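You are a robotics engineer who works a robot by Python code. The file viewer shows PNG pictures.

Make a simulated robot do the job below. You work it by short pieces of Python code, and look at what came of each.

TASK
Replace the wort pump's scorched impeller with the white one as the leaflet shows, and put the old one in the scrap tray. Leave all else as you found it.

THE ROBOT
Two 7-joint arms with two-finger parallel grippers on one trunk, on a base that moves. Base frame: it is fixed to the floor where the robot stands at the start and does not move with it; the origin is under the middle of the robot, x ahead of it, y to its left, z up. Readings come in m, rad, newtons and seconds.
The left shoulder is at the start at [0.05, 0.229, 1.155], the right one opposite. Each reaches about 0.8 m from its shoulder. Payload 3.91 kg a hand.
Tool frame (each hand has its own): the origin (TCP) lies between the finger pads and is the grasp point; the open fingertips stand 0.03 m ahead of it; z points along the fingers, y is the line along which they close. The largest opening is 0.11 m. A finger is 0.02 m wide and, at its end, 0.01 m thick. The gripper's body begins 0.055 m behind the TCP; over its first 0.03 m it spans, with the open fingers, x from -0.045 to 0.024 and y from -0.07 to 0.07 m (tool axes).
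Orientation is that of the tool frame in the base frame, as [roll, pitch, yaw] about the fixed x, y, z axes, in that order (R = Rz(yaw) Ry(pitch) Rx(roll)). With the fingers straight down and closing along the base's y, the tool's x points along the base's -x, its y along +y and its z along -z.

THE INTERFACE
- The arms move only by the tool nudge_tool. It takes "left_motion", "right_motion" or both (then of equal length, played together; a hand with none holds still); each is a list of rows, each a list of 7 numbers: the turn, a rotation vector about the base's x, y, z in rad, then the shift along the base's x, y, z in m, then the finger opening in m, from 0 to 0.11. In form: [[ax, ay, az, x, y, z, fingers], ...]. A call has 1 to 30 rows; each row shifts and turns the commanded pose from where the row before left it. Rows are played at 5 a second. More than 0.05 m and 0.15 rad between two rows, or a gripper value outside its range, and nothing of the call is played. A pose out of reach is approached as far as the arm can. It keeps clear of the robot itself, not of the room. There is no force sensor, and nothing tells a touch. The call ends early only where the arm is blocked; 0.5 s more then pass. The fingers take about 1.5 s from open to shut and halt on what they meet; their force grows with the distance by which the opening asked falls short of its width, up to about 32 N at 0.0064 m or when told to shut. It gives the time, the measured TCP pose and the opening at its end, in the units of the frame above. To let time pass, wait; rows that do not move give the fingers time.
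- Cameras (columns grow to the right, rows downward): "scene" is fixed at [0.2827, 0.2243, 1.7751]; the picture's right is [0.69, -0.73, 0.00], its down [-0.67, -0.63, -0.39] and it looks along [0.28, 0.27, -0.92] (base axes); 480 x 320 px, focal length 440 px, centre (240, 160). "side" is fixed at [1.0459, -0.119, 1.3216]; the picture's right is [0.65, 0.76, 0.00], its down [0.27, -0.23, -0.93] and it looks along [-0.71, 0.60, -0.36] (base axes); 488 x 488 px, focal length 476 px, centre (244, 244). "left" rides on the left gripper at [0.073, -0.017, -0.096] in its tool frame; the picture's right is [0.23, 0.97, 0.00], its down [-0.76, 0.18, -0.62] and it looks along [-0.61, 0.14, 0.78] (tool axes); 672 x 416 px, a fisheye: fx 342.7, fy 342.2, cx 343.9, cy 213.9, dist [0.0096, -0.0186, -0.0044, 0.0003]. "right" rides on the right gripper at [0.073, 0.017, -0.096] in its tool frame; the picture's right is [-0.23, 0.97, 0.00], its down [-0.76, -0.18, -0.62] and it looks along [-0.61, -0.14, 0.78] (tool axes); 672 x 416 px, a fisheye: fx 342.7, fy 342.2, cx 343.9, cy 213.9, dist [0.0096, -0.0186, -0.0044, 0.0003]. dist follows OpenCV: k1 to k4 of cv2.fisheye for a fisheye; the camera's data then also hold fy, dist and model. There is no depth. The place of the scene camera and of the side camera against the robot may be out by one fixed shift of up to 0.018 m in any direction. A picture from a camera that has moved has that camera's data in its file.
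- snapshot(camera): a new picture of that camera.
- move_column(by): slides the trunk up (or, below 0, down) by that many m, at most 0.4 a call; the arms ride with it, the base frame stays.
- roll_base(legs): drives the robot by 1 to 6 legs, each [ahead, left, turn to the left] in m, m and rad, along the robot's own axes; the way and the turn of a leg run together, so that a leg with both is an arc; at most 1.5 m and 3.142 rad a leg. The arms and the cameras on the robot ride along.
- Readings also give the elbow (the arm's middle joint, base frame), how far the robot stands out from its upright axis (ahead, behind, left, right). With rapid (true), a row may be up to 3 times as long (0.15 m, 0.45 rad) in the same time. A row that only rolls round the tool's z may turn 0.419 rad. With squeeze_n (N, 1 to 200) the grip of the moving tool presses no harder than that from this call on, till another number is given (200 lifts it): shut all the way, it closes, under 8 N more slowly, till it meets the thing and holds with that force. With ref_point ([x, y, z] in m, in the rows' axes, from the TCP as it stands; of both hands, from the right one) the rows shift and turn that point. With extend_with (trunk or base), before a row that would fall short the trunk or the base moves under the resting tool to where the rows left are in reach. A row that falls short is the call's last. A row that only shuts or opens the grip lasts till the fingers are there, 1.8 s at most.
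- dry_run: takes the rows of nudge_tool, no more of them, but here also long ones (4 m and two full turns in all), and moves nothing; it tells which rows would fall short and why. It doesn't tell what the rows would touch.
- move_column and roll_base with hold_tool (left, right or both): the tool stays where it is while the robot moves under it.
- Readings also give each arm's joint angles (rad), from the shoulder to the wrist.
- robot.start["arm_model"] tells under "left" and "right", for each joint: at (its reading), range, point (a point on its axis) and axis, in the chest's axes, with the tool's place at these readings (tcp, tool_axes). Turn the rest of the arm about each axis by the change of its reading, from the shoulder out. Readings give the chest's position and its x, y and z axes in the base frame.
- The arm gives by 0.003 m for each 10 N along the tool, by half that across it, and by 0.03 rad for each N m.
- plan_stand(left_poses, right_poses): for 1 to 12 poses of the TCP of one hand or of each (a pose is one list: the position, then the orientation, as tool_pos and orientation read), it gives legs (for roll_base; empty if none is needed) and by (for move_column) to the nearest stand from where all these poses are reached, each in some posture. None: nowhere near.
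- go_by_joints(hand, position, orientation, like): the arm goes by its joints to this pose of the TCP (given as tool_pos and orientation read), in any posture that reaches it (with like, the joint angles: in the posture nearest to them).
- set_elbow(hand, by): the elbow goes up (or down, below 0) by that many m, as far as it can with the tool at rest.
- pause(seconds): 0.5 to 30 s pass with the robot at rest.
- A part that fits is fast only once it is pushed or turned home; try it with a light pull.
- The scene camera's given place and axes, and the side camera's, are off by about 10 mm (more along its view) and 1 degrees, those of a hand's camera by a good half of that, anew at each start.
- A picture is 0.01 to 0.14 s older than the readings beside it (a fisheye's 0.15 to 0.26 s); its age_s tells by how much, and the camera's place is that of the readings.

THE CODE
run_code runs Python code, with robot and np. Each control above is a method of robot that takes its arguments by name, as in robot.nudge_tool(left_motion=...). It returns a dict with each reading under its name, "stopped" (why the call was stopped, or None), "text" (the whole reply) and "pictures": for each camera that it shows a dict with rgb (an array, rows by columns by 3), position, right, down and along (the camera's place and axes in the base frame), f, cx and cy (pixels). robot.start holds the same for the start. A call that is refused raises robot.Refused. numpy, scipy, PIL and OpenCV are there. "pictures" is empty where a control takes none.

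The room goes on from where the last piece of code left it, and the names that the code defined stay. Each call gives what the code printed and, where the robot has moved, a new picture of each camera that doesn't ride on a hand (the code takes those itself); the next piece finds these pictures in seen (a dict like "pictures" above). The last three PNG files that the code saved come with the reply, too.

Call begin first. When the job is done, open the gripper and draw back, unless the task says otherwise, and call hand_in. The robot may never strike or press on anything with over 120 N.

Request:
begin()

```text
The code runs in /workdir/runs/start0.
time: 0.0
left_tool_pos: [0.2849, 0.3878, 1.1378]
left_orientation: [3.141, 0.001, -3.139]
left_finger_gap: 0.11
left_joint angles: [0.433, 2.0, -0.045, 2.124, 2.126, -1.696, 0.485]
left_elbow: [0.0158, 0.5117, 1.2803]
right_tool_pos: [0.4128, 0.0562, 1.0897]
right_orientation: [3.139, 0.001, -3.141]
right_finger_gap: 0.1102
right_joint angles: [1.791, 0.079, -1.436, 1.48, -1.365, 1.738, -1.709]
right_elbow: [0.3535, -0.2322, 1.2278]
trunk travel left (down, up): [-0.375, 0.128]
robot x, y, heading: [-0.0018, 0.0013, -0.002]
stands out: [0.458, 0.295, 0.583, 0.295]
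chest position: [-0.0002, -0.0007, 1.1546]
chest axes: [[1.0, 0.0, 0.0], [0.0, 1.0, 0.0], [0.0, 0.0, 1.0]]
at 0 s; pictures: scene, side
```

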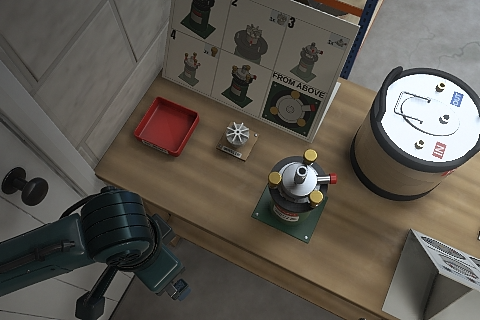

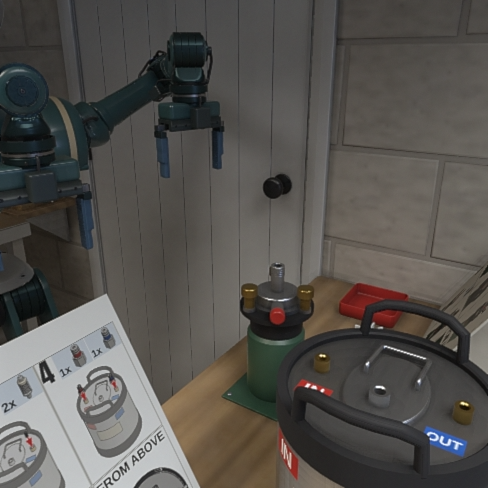

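```python
from PIL import Image
import cv2, json
print(robot.start.keys())
print(robot.start['arm_model'])
def save(p,name,s=1,crop=None):
    a=p['rgb']
    if crop: a=a[crop[1]:crop[3],crop[0]:crop[2]]
    im=Image.fromarray(np.asarray(a).astype(np.uint8))
    if s!=1: im=im.resize((int(im.width*s),int(im.height*s)),Image.LANCZOS)
    im.save(name)
save(robot.start['pictures']['scene'],'sc.png',3)
for c in ['left','right']:
    r=robot.snapshot(camera=c)
    p=r['pictures'][c]
    print({k:v for k,v in p.items() if k!='rgb'})
    save(p,c+'.png',1.5)
print(r['text'])
```

```text
dict_keys(['stopped', 'text', 'time', 'left_tool_pos', 'left_orientation', 'left_finger_gap', 'left_joint angles', 'left_elbow', 'right_tool_pos', 'right_orientation', 'right_finger_gap', 'right_joint angles', 'right_elbow', 'trunk travel left (down, up)', 'robot x, y, heading', 'stands out', 'chest position', 'chest axes', 'pictures', 'arm_model'])
{'left': {'at': [0.43267, 2.00067, -0.04468, 2.12494, 2.12529, -1.69611, 0.48573], 'range': [[-1.15192, 2.96706], [-0.40143, 2.56563], [-2.56563, 2.56563], [0.03491, 2.51327], [-2.86234, 2.86234], [-2.00713, 2.00713], [-3.00197, 3.00197]], 'point': [[0.05, 0.1646, 0.0], [0.05, 0.229, 0.0], [0.0337, 0.3135, 0.0352], [0.0143, 0.5112, 0.1249], [0.1053, 0.4824, 0.1475], [0.2844, 0.3881, 0.1731], [0.2844, 0.3881, 0.1181]], 'axis': [[0.0, -1.0, 0.0], [0.9079, 0.0, 0.4193], [0.1747, -0.909, -0.3784], [0.3402, 0.4164, -0.8431], [-0.8777, 0.4624, -0.1258], [-0.4661, -0.8847, -0.0006], [-0.0009, -0.0001, 1.0]], 'slides': [False, False, False, False, False, False, False], 'tcp': [0.2845, 0.3881, -0.0169], 'tool_axes': [[-1.0, -0.0009, -0.0009], [-0.0009, 1.0, 0.0001], [0.0009, 0.0001, -1.0]]}, 'right': {'at': [1.79001, 0.07784, -1.43676, 1.47934, -1.3652, 1.73765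, -1.7085], 'range': [[-1.15192, 2.96706], [-0.40143, 2.56563], [-2.56563, 2.56563], [0.03491, 2.51327], [-2.86234, 2.86234], [-2.00713, 2.00713], [-3.00197, 3.00197]], 'point': [[0.05, -0.1646, 0.0], [0.05, -0.229, 0.0], [0.1405, -0.2362, 0.0202], [0.3526, -0.2333, 0.0702], [0.3848, -0.1429, 0.0902], [0.4123, 0.0564, 0.1241], [0.4124, 0.0564, 0.0691]], 'axis': [[0.0, -1.0, 0.0], [0.2175, 0.0, -0.9761], [0.9731, -0.0777, 0.2168], [-0.2257, -0.1332, 0.9651], [0.1349, 0.9768, 0.1663], [-0.9906, 0.137, -0.0012], [0.0013, 0.0, -1.0]], 'slides': [False, False, False, False, False, False, False], 'tcp': [0.4126, 0.0564, -0.0659], 'tool_axes': [[-1.0, -0.0003, -0.0013], [-0.0003, 1.0, 0.0], [0.0013, 0.0, -1.0]]}}
{'position': array([0.21  , 0.3707, 1.2339]), 'right': array([-0.2286,  0.9735, -0.0012]), 'down': array([0.7609, 0.1794, 0.6235]), 'along': array([ 0.6073,  0.1417, -0.7818]), 'f': 342.7, 'cx': 343.9, 'cy': 213.9, 'fy': 342.2, 'dist': array([ 0.0096, -0.0186, -0.0044,  0.0003]), 'model': 'fisheye', 'age_s': 0.232}
{'position': array([0.3402, 0.0734, 1.187 ]), 'right': array([2.259e-01, 9.741e-01, 2.000e-04]), 'down': array([ 0.7609, -0.1766,  0.6244]), 'along': array([ 0.6083, -0.1409, -0.7811]), 'f': 342.7, 'cx': 343.9, 'cy': 213.9, 'fy': 342.2, 'dist': array([ 0.0096, -0.0186, -0.0044,  0.0003]), 'model': 'fisheye', 'age_s': 0.187}
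taken
at 0 s; pictures: sc.png, left.png, right.png
```

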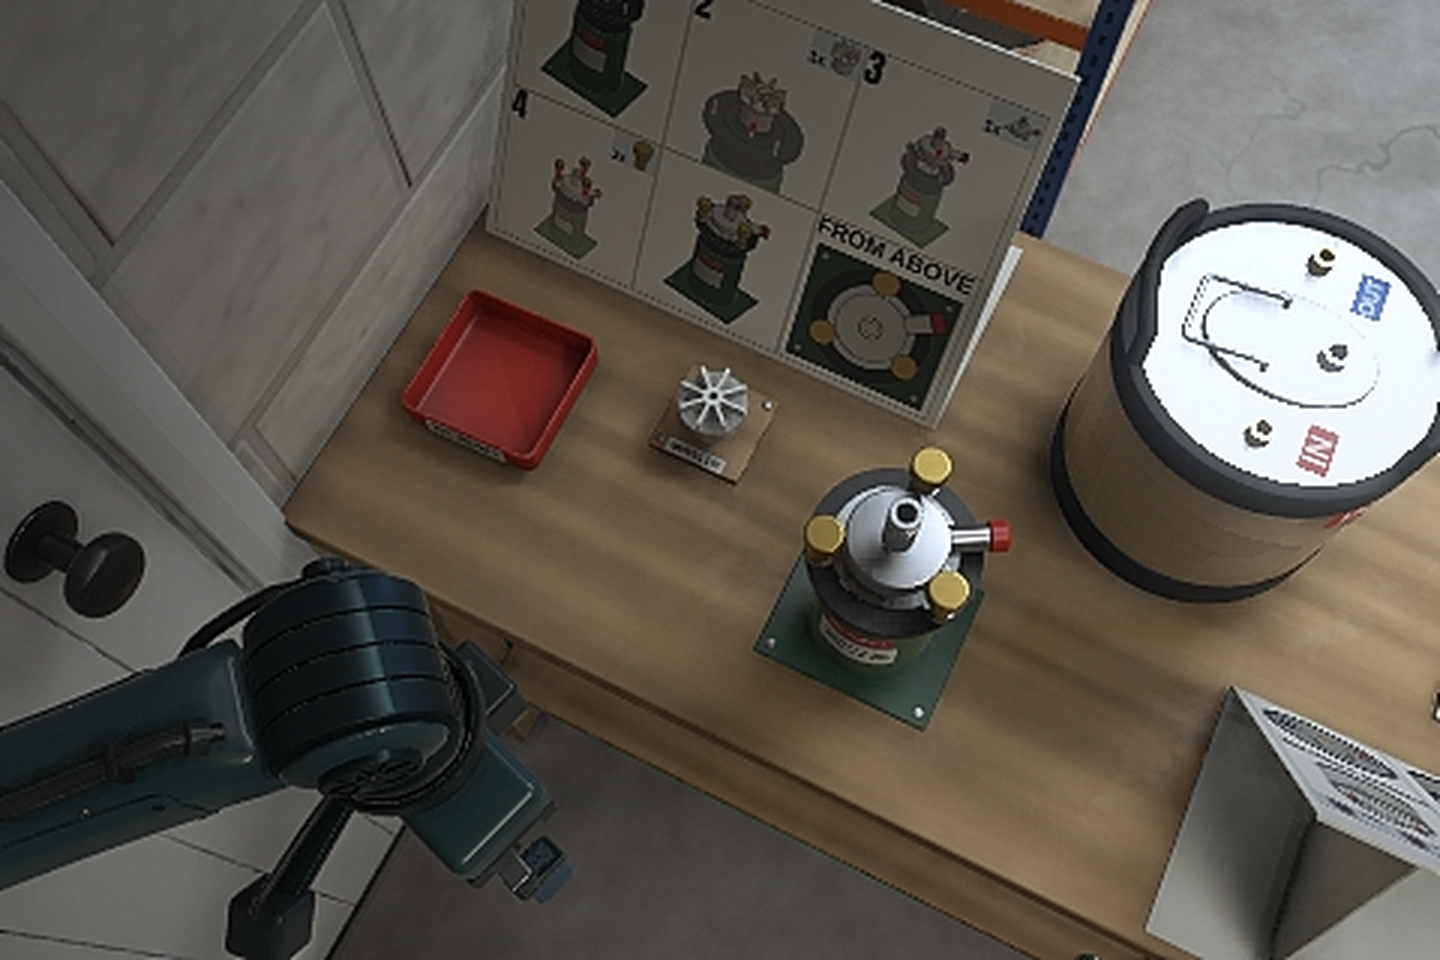

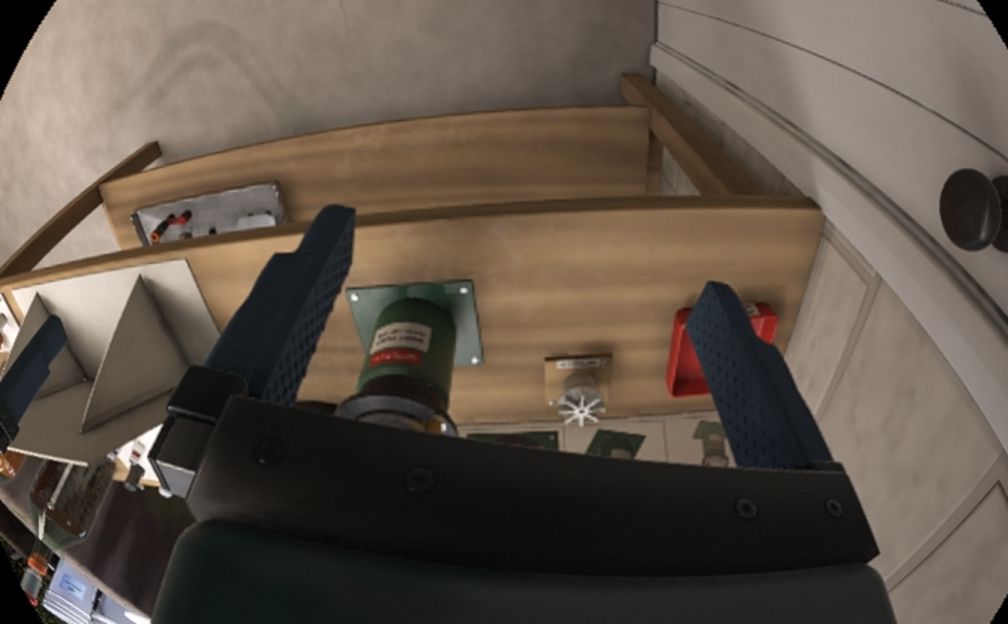

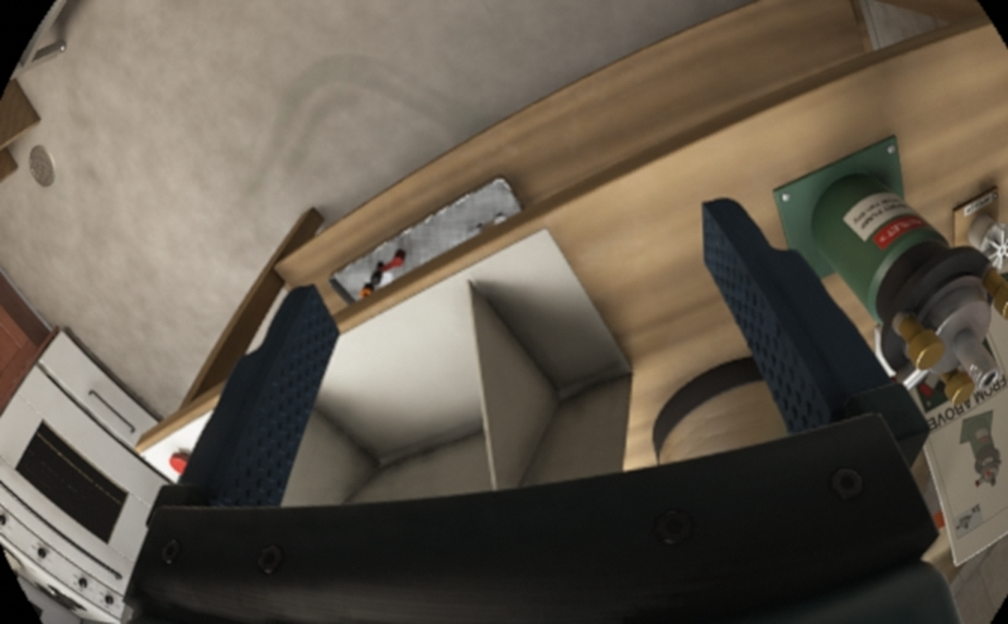

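```python
from scipy.spatial.transform import Rotation as Rot
from scipy.optimize import least_squares
def ray(p,u,v):
    if p.get('model')=='fisheye':
        x=(u-p['cx'])/p['f']; y=(v-p['cy'])/p['fy']; td=np.hypot(x,y); th=td; k=p['dist']
        for _ in range(20):
            th=td/(1+k[0]*th**2+k[1]*th**4+k[2]*th**6+k[3]*th**8)
        d=np.array([np.sin(th)*x/max(td,1e-9),np.sin(th)*y/max(td,1e-9),np.cos(th)])
    else:
        d=np.array([(u-p['cx'])/p['f'],(v-p['cy'])/p['f'],1.])
    w=d[0]*np.array(p['right'])+d[1]*np.array(p['down'])+d[2]*np.array(p['along'])
    return np.array(p['position']),w/np.linalg.norm(w)
def proj(p,X):
    X=np.asarray(X,float); D=X-np.array(p['position'])
    x=D@np.array(p['right']);y=D@np.array(p['down']);z=D@np.array(p['along'])
    if p.get('model')=='fisheye':
        r=np.hypot(x,y); th=np.arctan2(r,z);k=p['dist']
        td=th*(1+k[0]*th**2+k[1]*th**4+k[2]*th**6+k[3]*th**8)
        return np.stack([p['cx']+p['f']*td*x/r,p['cy']+p['fy']*td*y/r],-1)
    return np.stack([p['cx']+p['f']*x/z,p['cy']+p['f']*y/z],-1)
def tri(obs):
    A=np.zeros((3,3));b=np.zeros(3);R=[]
    for p,u,v in obs:
        o,d=ray(p,u,v);M=np.eye(3)-np.outer(d,d);A+=M;b+=M@o;R.append((o,M))
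    X=np.linalg.solve(A,b)
    return X,[round(float(np.linalg.norm(M@(X-o))),4) for o,M in R]
def onz(p,u,v,z):
    o,d=ray(p,u,v);return o+d*(z-o[2])/d[2]
np.set_printoptions(precision=4,suppress=True)
S0=robot.start['pictures']['scene'];D0=robot.start['pictures']['side']
L0=robot.snapshot(camera='left')['pictures']['left'];R0=robot.snapshot(camera='right')['pictures']['right']
print('inlet',tri([(S0,906/3,513/3),(D0,277,265),(R0,988/1.5,380/1.5)]))
print('screw FL',tri([(S0,771/3,642/3),(L0,463/1.5,290/1.5),(R0,891/1.5,149/1.5)]))
print('screw FR',tri([(S0,919/3,712/3),(L0,354/1.5,297/1.5),(R0,785/1.5,198/1.5)]))
print('imp',tri([(S0,713/3,396/3),(L0,580/1.5,408/1.5)]))
print('table corner',tri([(S0,287/3,514/3),(L0,823/1.5,211/1.5)]))
for n,(u,v) in dict(leafL=(487,230),leafR=(935,428),tray1=(403,402),tray2=(472,292),tray3=(598,345),tray4=(533,468)).items():
    print(n,onz(S0,u/3,v/3,0.75))
save(D0,'side.png',4,(200,230,440,430))
```

```text
inlet (array([0.5761, 0.34  , 1.0323]), [0.0055, 0.0042, 0.0062])
screw FL (array([0.5131, 0.3842, 0.8072]), [0.0055, 0.0026, 0.0048])
screw FR (array([0.5511, 0.2693, 0.8034]), [0.0066, 0.004, 0.0058])
imp (array([0.6118, 0.5404, 0.8522]), [0.0021, 0.0021])
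table corner (array([0.3262, 0.7291, 0.8034]), [0.0049, 0.0049])
leafL [0.6289 0.8448 0.75  ]
leafR [0.7567 0.4185 0.75  ]
tray1 [0.46   0.7686 0.75  ]
tray2 [0.5752 0.8064 0.75  ]
tray3 [0.6149 0.6859 0.75  ]
tray4 [0.4944 0.6419 0.75  ]
at 0 s; pictures: side.png
```

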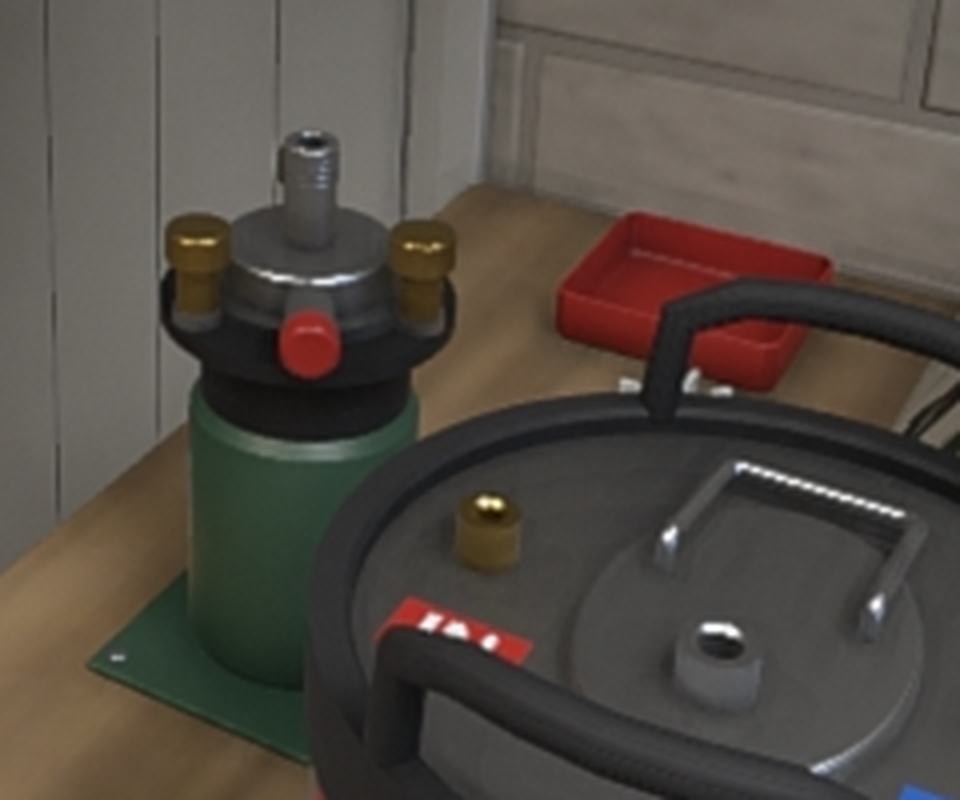

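```python
print('knob',tri([(S0,103/3,575/3),(D0,274,186),(L0,968/1.5,210/1.5)]))
for n,(u,v) in dict(leafL=(487,230),leafR=(935,428),tray1=(403,402),tray2=(472,292),tray3=(598,345),tray4=(533,468)).items():
    print(n,onz(S0,u/3,v/3,0.803))
ST=dict(robot.start)
def upd(r):
    for k,v in r.items():
        if k not in('pictures',): ST[k]=v
    return r
def pose(h):
    return np.array(ST[h+'_tool_pos']),Rot.from_euler('xyz',ST[h+'_orientation'])
GR={'left':0.11,'right':0.11}
def mkrows(p0,R0,p1,R1,g,ds=0.03,da=0.12):
    dv=(R1*R0.inv()).as_rotvec(); dp=np.array(p1)-p0
    n=int(max(1,np.ceil(np.linalg.norm(dv)/da),np.ceil(np.linalg.norm(dp)/ds)))
    return [list(dv/n)+list(dp/n)+[g] for _ in range(n)]
def Rdown(yaw=0,tilt=0):
    # fingers down, camera on the side opposite to heading yaw; tilt>0 swings fingers toward the heading
    return Rot.from_euler('z',yaw,degrees=True)*Rot.from_euler('y',-tilt,degrees=True)*Rot.from_matrix([[-1,0,0],[0,1,0],[0,0,-1]])
def show(h):
    p,R=pose(h); print(h,p,np.round(R.as_euler('xyz',degrees=True),1),'gap',ST[h+'_finger_gap'],'q',ST[h+'_joint angles'],'elb',ST[h+'_elbow'],'chest z',ST['chest position'][2],'t',ST['time'])
def go(h,p,R=None,g=None,ds=0.03,da=0.12,dry=False,**kw):
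    p0,R0=pose(h)
    if R is None:R=R0
    if g is None:g=GR[h]
    rows=mkrows(p0,R0,p,R,g,ds,da)
    if dry:
        rows=mkrows(p0,R0,p,R,g,0.05,0.15)
        r=robot.dry_run(**{h+'_motion':rows[:30]});print(r['text']);return r
    GR[h]=g
    for i in range(0,len(rows),30):
        r=upd(robot.nudge_tool(**{h+'_motion':rows[i:i+30]},**kw))
        if r['stopped']: print('STOPPED',r['stopped'],r['text']);break
    show(h);return r
PICS={}
def snap(c,name=None,s=1.5,rot=False,crop=None):
    p=robot.snapshot(camera=c)['pictures'][c]
    if name:
        PICS[name]=p
        save(p,name+'.png',s,crop)
        if rot: Image.open(name+'.png').rotate(180).save(name+'.png')
    return p
print(Rdown(18,55).as_matrix())
go('left',[0.50,0.55,1.13],Rdown(18,55),dry=True)
```

```text
knob (array([0.2229, 0.6636, 1.0289]), [0.0097, 0.0107, 0.0122])
leafL [0.611  0.8127 0.803 ]
leafR [0.7322 0.4085 0.803 ]
tray1 [0.4509 0.7405 0.803 ]
tray2 [0.5601 0.7763 0.803 ]
tray3 [0.5978 0.662  0.803 ]
tray4 [0.4834 0.6203 0.803 ]
[[-0.5455 -0.309   0.7791]
 [-0.1772  0.9511  0.2531]
 [-0.8192 -0.     -0.5736]]
every row is in reach
at 0 s; pictures: scene, side
```

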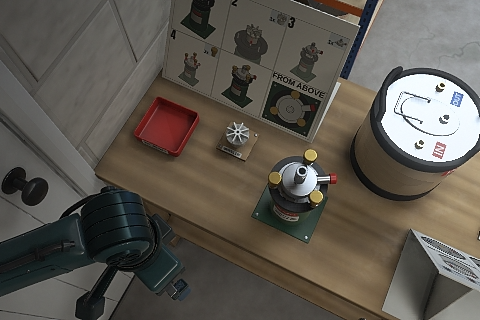

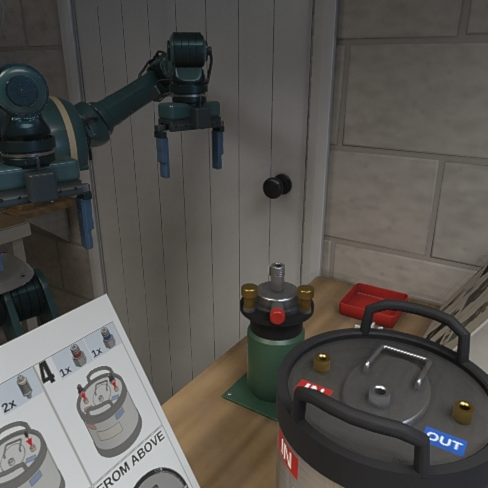

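```python
m_=np.array([-0.31,0.95,0]);n_=np.array([0.95,0.31,0])
go('left',[0.39,0.45,1.14],Rdown(9,25)); print('elb wall',m_@np.array(ST['left_elbow']))
if m_@np.array(ST['left_elbow'])<0.5:
    go('left',[0.50,0.54,1.12],Rdown(18,55)); print('elb wall',m_@np.array(ST['left_elbow']))
snap('left','l1',2,True)
```

```text
left [0.3901 0.4483 1.1381] [-180.    24.9 -171.4] gap 0.11 q [0.422, 1.878, -0.094, 1.983, 1.754, -1.381, 0.524] elb [0.0301, 0.5247, 1.2503] chest z 1.1546 t 1.5
elb wall 0.489134
left [0.5005 0.542  1.1221] [ 179.9   55.  -162. ] gap 0.11 q [0.41, 1.651, -0.232, 1.805, 1.136, -0.92, 0.681] elb [0.0643, 0.5391, 1.184] chest z 1.1547 t 3.0
elb wall 0.492212
at 3 s; pictures: scene, side, l1.png
```

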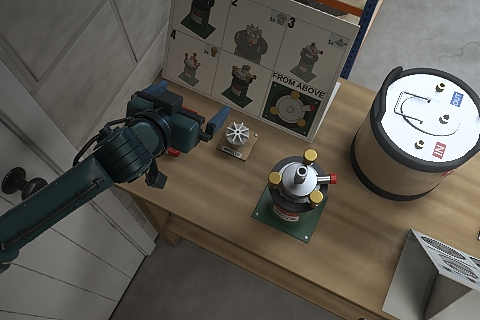

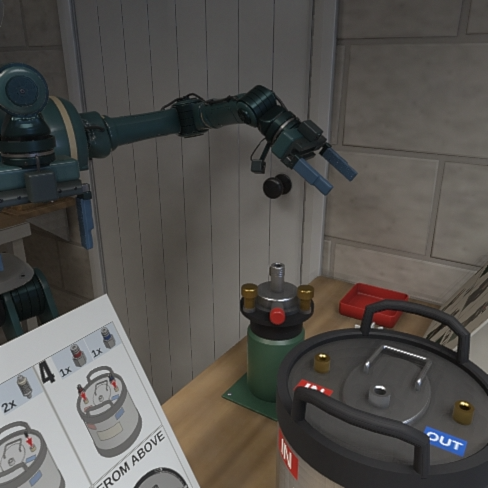

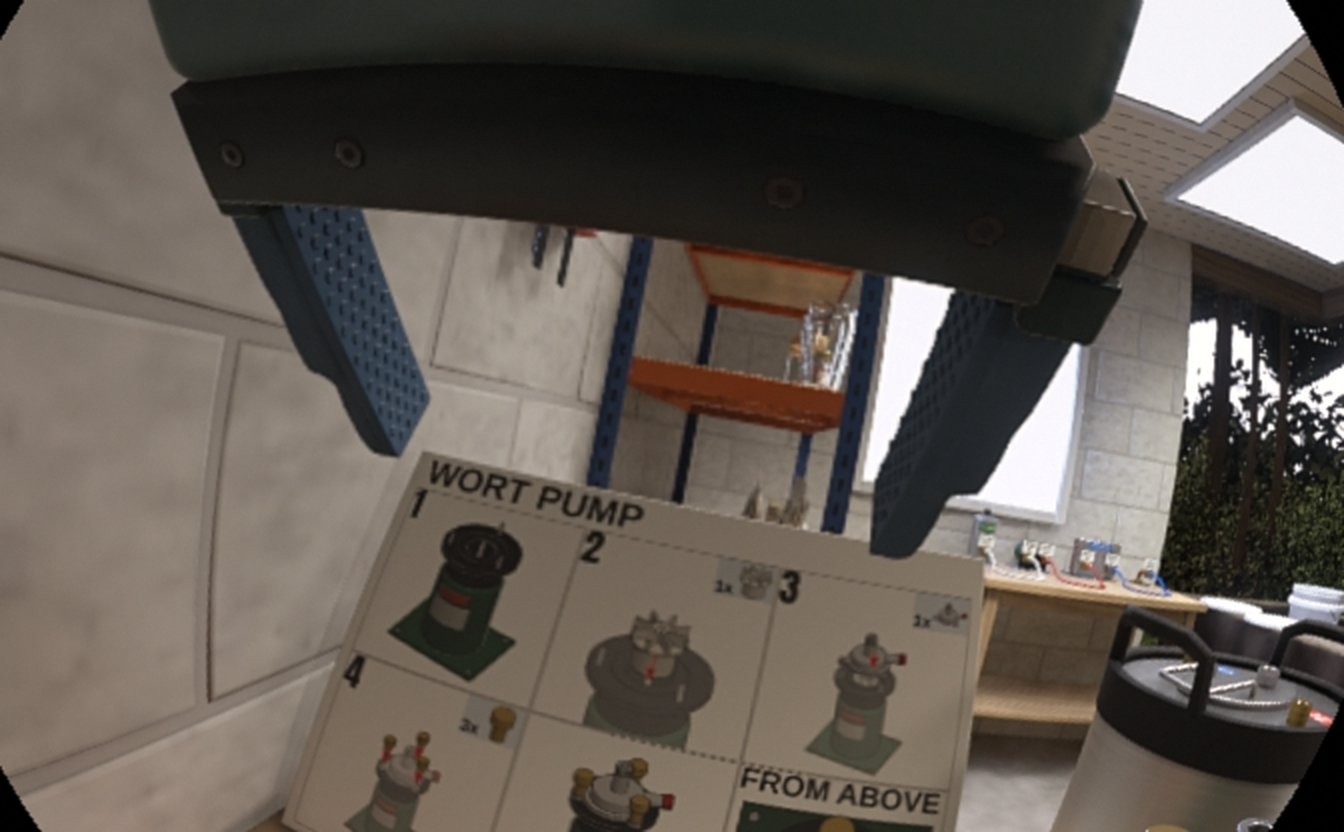

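```python
go('left',[0.60,0.60,1.03],Rdown(18,35)); print('elb wall',m_@np.array(ST['left_elbow']))
snap('left','l2',2.5,True)
```

```text
left [0.6008 0.5988 1.0276] [-179.7   34.9 -161.8] gap 0.11 q [1.093, 0.934, -0.454, 0.951, 0.864, -1.33, 0.038] elb [0.2273, 0.4745, 1.0871] chest z 1.16 t 4.4
elb wall 0.380312
at 4 s; pictures: scene, side, l2.png
```

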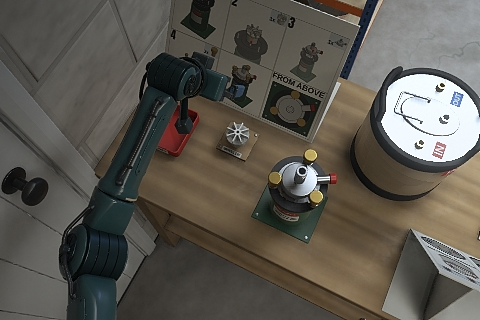

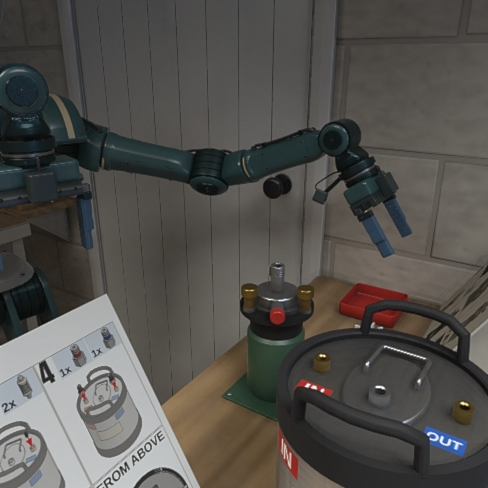

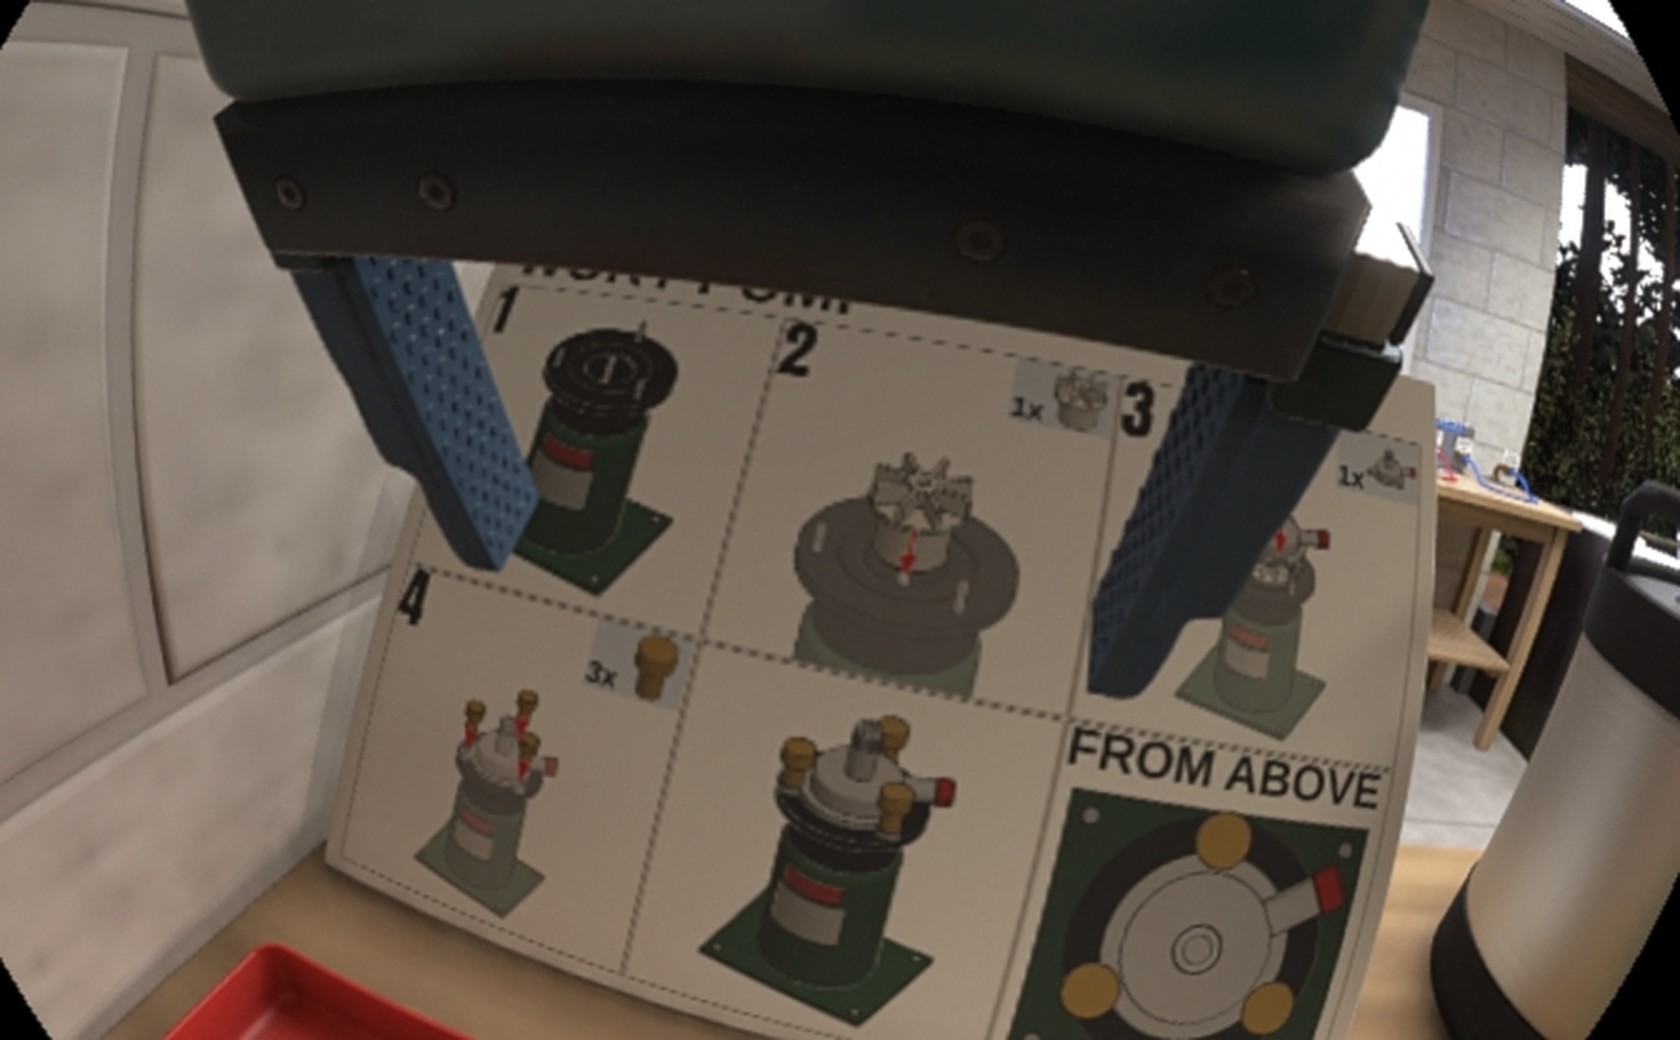

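```python
go('left',[0.615,0.66,0.965],Rdown(22,35))
snap('left','l3',2.5,True)
go('left',[0.665,0.52,0.975],Rdown(18,35))
snap('left','l4',2.5,True)
```

```text
left [0.612  0.6608 0.9682] [-180.    35.6 -157.9] gap 0.11 q [1.243, 0.813, -0.468, 0.429, 0.813, -1.07, -0.204] elb [0.2653, 0.4494, 1.1061] chest z 1.16 t 5.5
left [0.664  0.5177 0.9732] [ 179.6   34.7 -162. ] gap 0.11 q [1.112, 0.709, -0.518, 0.843, 0.698, -1.229, 0.162] elb [0.2739, 0.4232, 1.0675] chest z 1.16 t 7.3
at 7 s; pictures: scene, side, l3.png, l4.png
```

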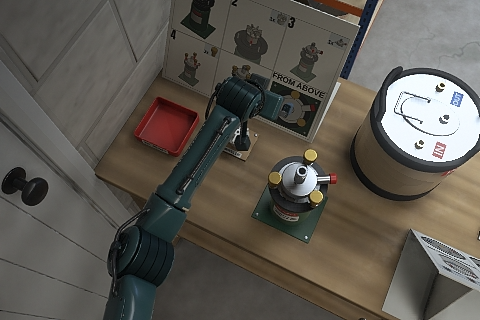

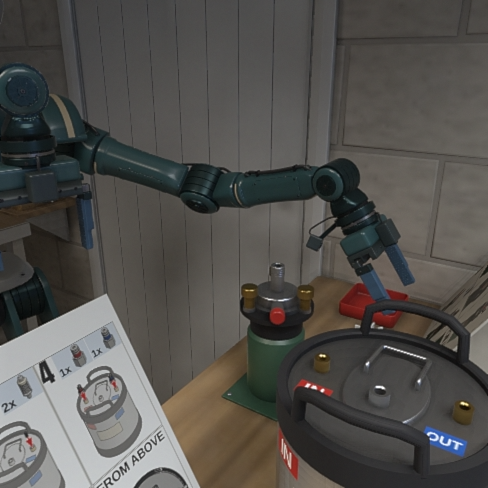

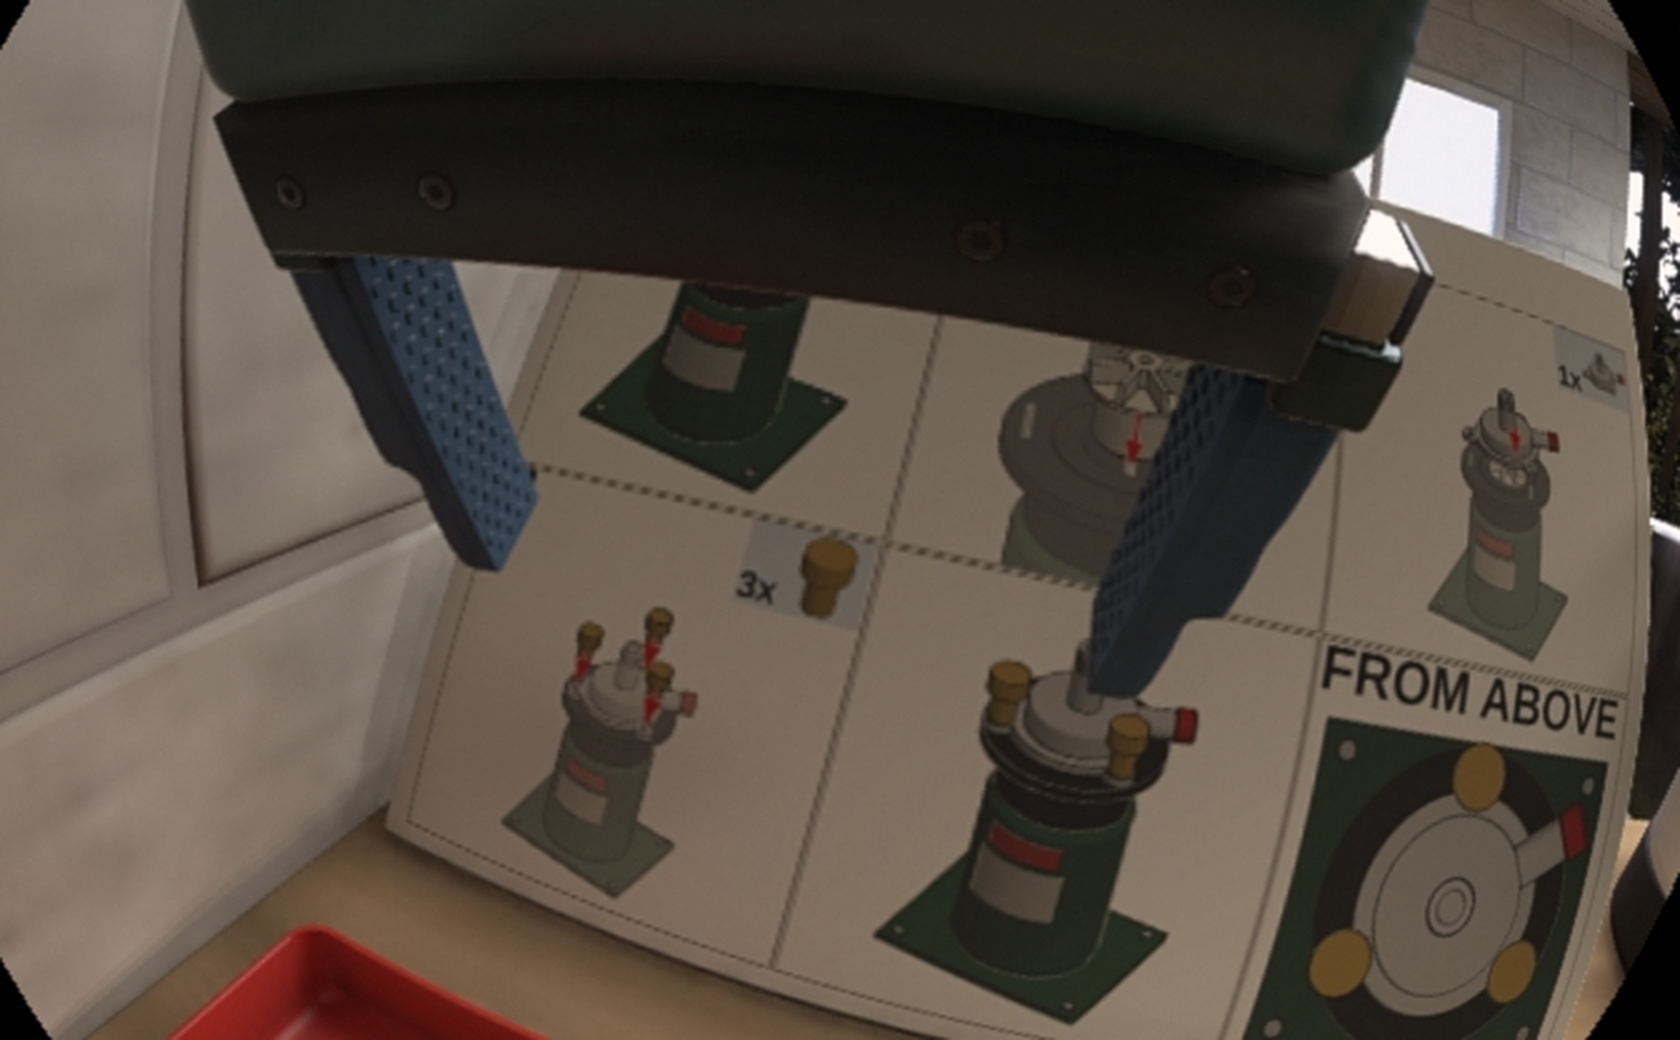

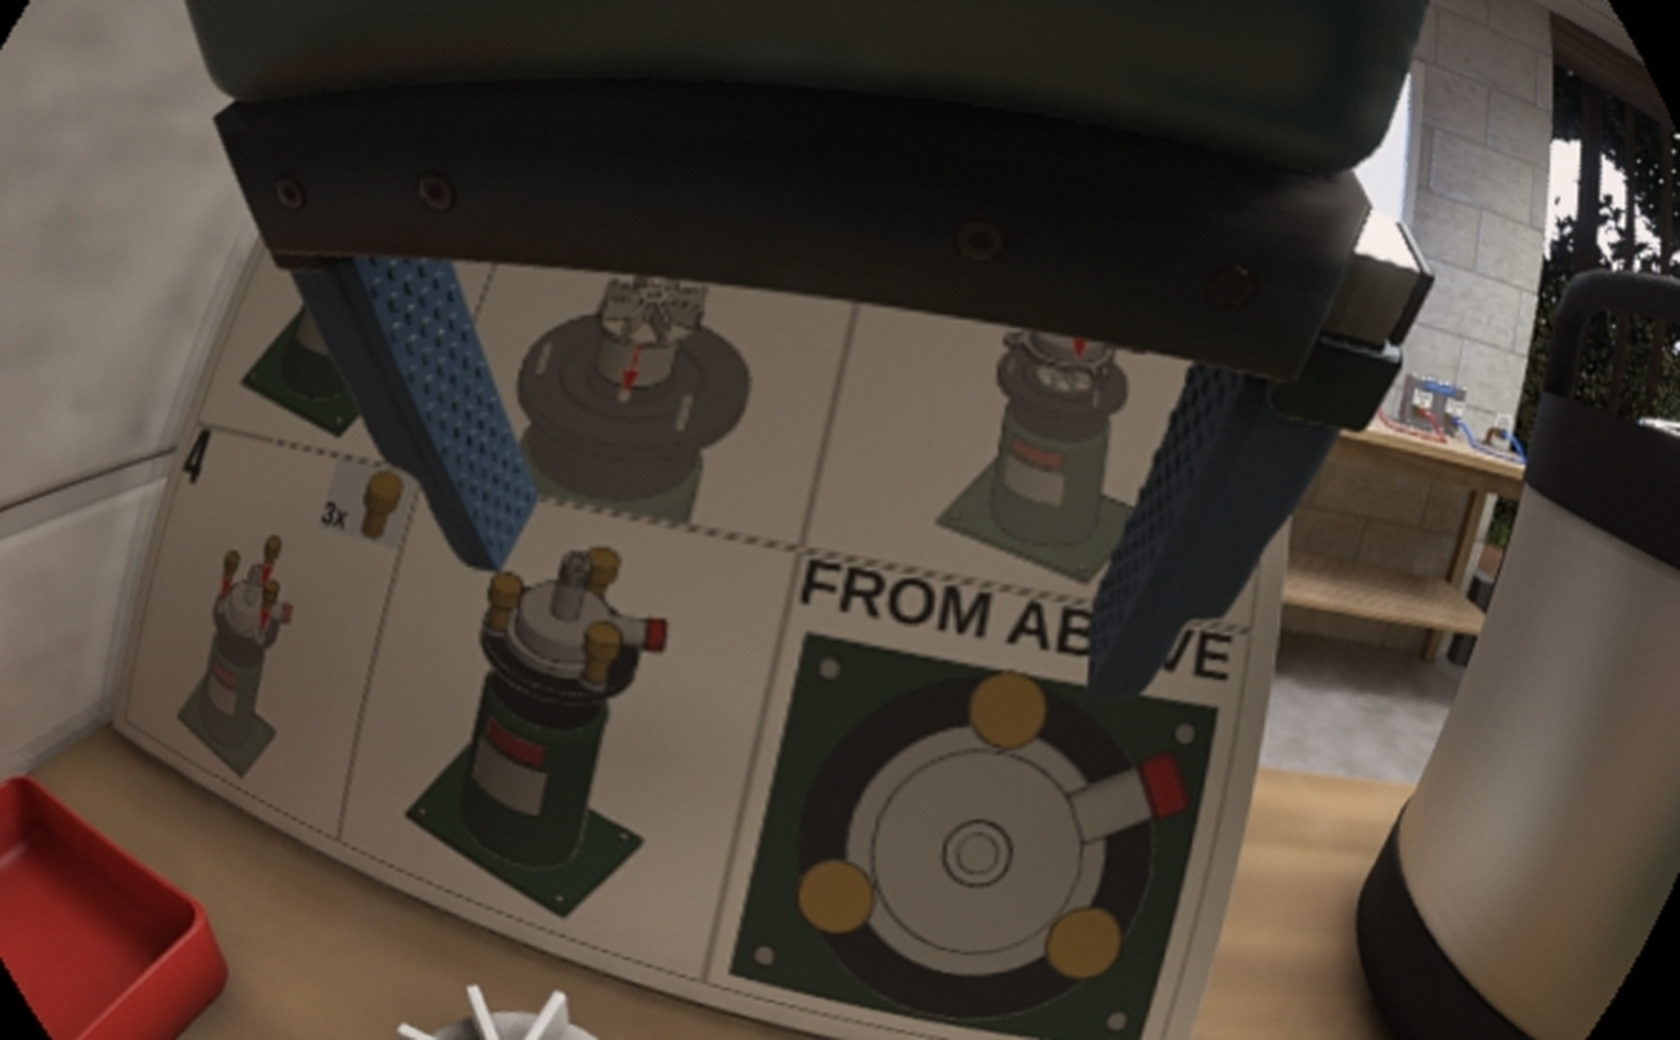

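```python
go('left',[0.56,0.52,1.15],Rdown(18,20))
go('left',[0.42,0.27,1.17],Rdown(0,0))
go('right',[0.30,-0.17,1.15],Rdown(0,0))
print(ST['stands out'])
```

```text
left [0.562  0.5211 1.1505] [-179.7   19.8 -162. ] gap 0.11 q [1.445, 0.84, -0.538, 1.009, 0.808, -1.915, 0.143] elb [0.2659, 0.4526, 1.1484] chest z 1.1583 t 9.1
left [0.4206 0.272  1.1703] [ 179.7    0.3 -180. ] gap 0.11 q [1.943, 0.948, -1.414, 1.749, 1.881, -1.979, 0.881] elb [0.2311, 0.471, 1.2358] chest z 1.1608 t 11.6
right [ 0.3005 -0.1688  1.1507] [ 179.7    0.1 -179.9] gap 0.1102 q [1.974, 0.864, -1.328, 2.201, -1.019, 1.834, -1.698] elb [0.2452, -0.4535, 1.2506] chest z 1.1619 t 13.8
[0.469, 0.295, 0.536, 0.516]
at 14 s; pictures: scene, side
```

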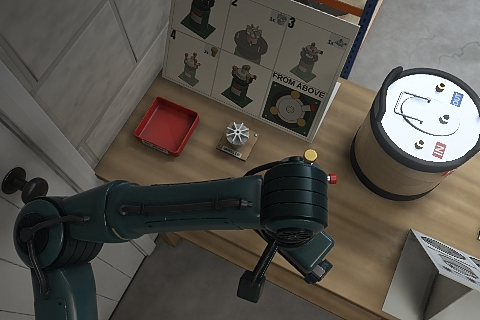

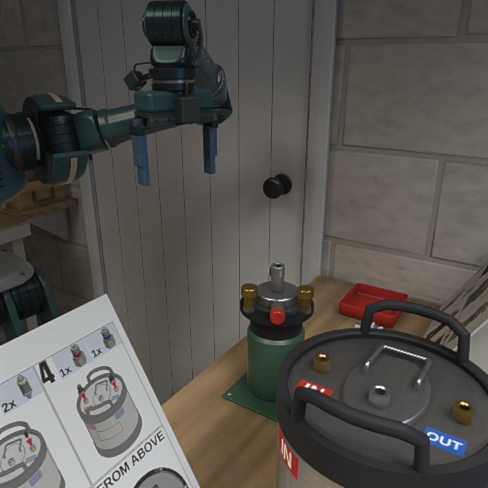

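```python
r=upd(robot.roll_base(legs=[[0.12,-0.01,0],[0,0,0.31]]));print(r['text'])
r=upd(robot.move_column(by=0.08));print(r['text'])
snap('left','l5',2,True);snap('right','r5',2,True)
```

```text
time: 16.1
left_tool_pos: [0.4336, 0.3804, 1.17]
left_orientation: [3.137, 0.005, -2.822]
left_finger_gap: 0.11
left_joint angles: [1.941, 0.949, -1.412, 1.749, 1.88, -1.977, 0.88]
left_elbow: [0.1907, 0.5116, 1.2369]
right_tool_pos: [0.4589, -0.0758, 1.1497]
right_orientation: [3.14, 0.0, -2.819]
right_finger_gap: 0.1102
right_joint angles: [1.974, 0.862, -1.33, 2.197, -1.021, 1.836, -1.698]
right_elbow: [0.4956, -0.3579, 1.2492]
trunk travel left (down, up): [-0.381, 0.122]
robot x, y, heading: [0.1191, -0.0114, 0.324]
stands out: [0.468, 0.295, 0.535, 0.516]
chest position: [0.12, -0.0095, 1.1609]
chest axes: [[0.9484, 0.317, 0.0001], [-0.317, 0.9484, 0.0003], [0.0, -0.0003, 1.0]]
time: 17.6
left_tool_pos: [0.4329, 0.3802, 1.2481]
left_orientation: [3.138, 0.002, -2.818]
left_finger_gap: 0.11
left_joint angles: [1.937, 0.949, -1.408, 1.751, 1.88, -1.977, 0.881]
left_elbow: [0.1915, 0.509, 1.3163]
right_tool_pos: [0.4606, -0.0752, 1.2289]
right_orientation: [3.14, -0.002, -2.819]
right_finger_gap: 0.1102
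right_joint angles: [1.97, 0.862, -1.328, 2.197, -1.023, 1.836, -1.698]
right_elbow: [0.4986, -0.357, 1.3282]
trunk travel left (down, up): [-0.461, 0.042]
robot x, y, heading: [0.1191, -0.0113, 0.324]
stands out: [0.469, 0.295, 0.536, 0.516]
chest position: [0.1207, -0.0087, 1.2411]
chest axes: [[0.9483, 0.3174, -0.0003], [-0.3174, 0.9483, 0.0], [0.0003, 0.0001, 1.0]]
at 18 s; pictures: scene, side, l5.png, r5.png
```

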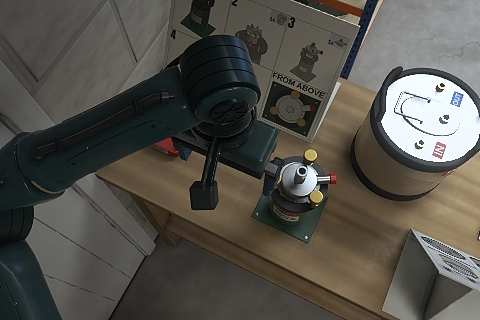

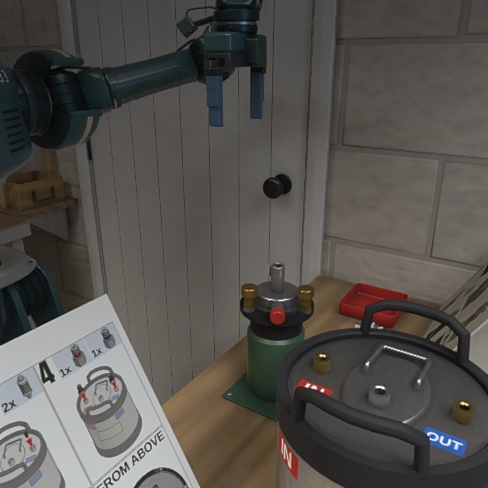

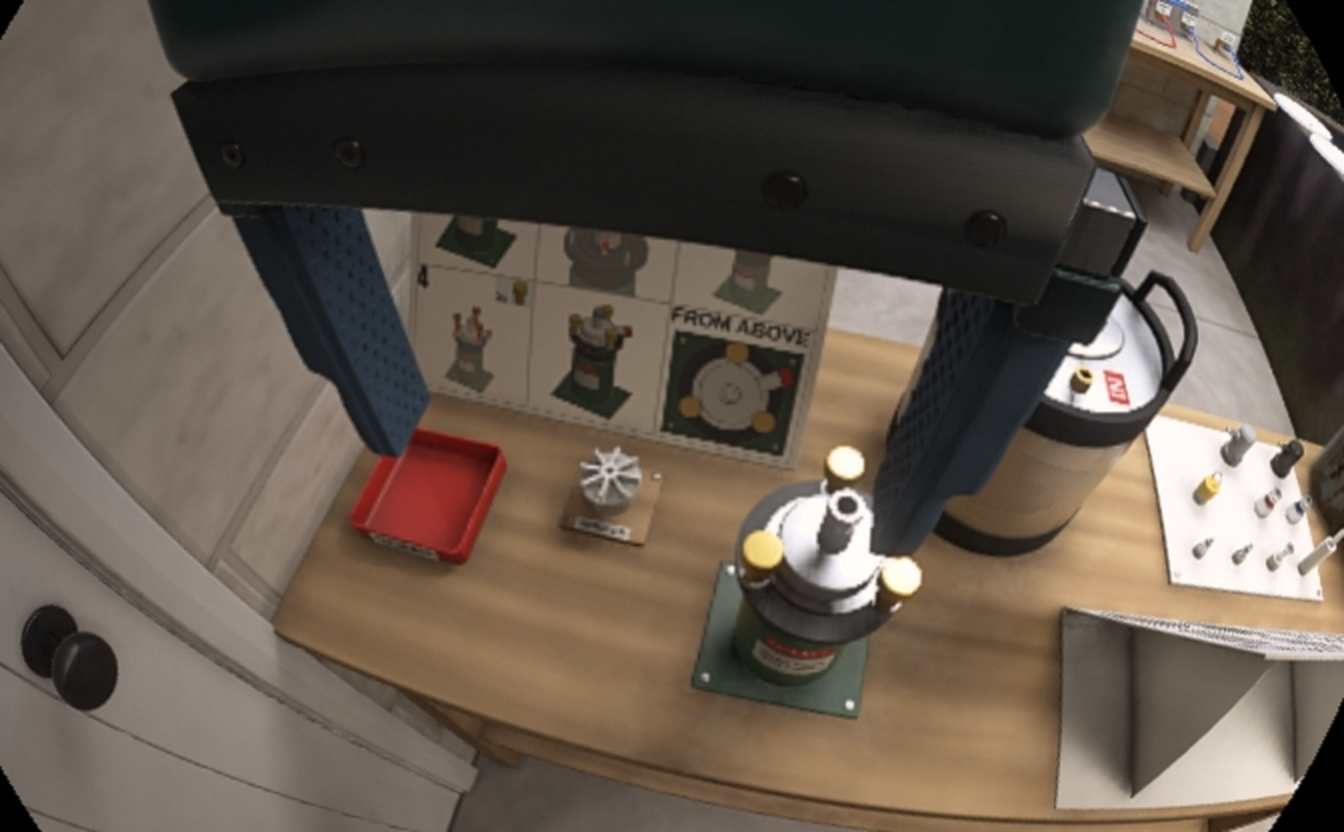

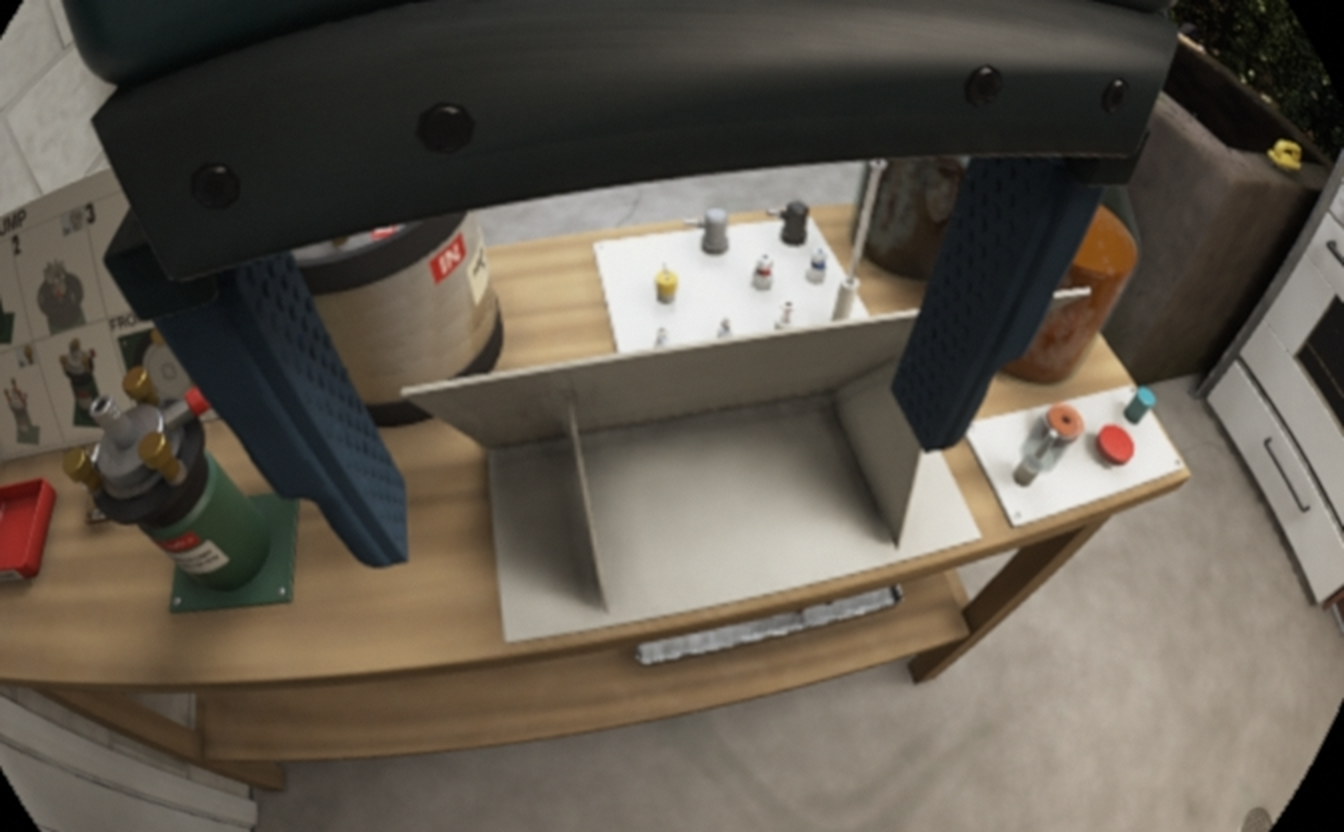

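```python
def snap(c,name=None,s=1.5,rot=False,crop=None,wait=True):
    if wait: upd(robot.pause(seconds=0.5))
    r=robot.snapshot(camera=c);p=r['pictures'][c]
    if c in('left','right'):
        p['tp'],p['tR']=pose(c);p['hand']=c;p['gap']=ST[c+'_finger_gap']
    if name:
        PICS[name]=p
        save(p,name+'.png',s,crop)
        if rot: Image.open(name+'.png').rotate(180).save(name+'.png')
    return p
go('left',[0.576,0.34,1.10],Rdown(18,0));snap('left','c1',2)
go('left',[0.576,0.34,1.10],Rdown(-50,0));snap('left','c2',2)
go('left',[0.576,0.34,1.10],Rdown(18,0))
go('left',[0.576,0.34,1.10],Rdown(85,0));snap('left','c3',2)
```

```text
left [0.5784 0.3433 1.101 ] [-180.    -0.1 -162. ] gap 0.11 q [1.735, 0.583, -1.669, 1.361, 1.707, -1.592, 0.763] elb [0.2993, 0.4571, 1.2832] chest z 1.2404 t 19.5
left [0.574  0.3401 1.0988] [179.9   0.2 129.8] gap 0.11 q [1.691, 0.599, -1.621, 1.389, 1.667, -1.604, -0.41] elb [0.2965, 0.4558, 1.2755] chest z 1.2447 t 22.4
left [0.5765 0.3407 1.0992] [ 179.8   -0.1 -161.9] gap 0.11 q [1.744, 0.583, -1.682, 1.367, 1.712, -1.587, 0.77] elb [0.2998, 0.4537, 1.2842] chest z 1.2394 t 25.2
left [0.5746 0.3387 1.1005] [-179.9    0.   -95. ] gap 0.11 q [1.77, 0.588, -1.724, 1.382, 1.74, -1.559, 1.943] elb [0.2954, 0.4536, 1.2925] chest z 1.2397 t 27.6
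at 28 s; pictures: scene, side, c1.png, c2.png, c3.png
```

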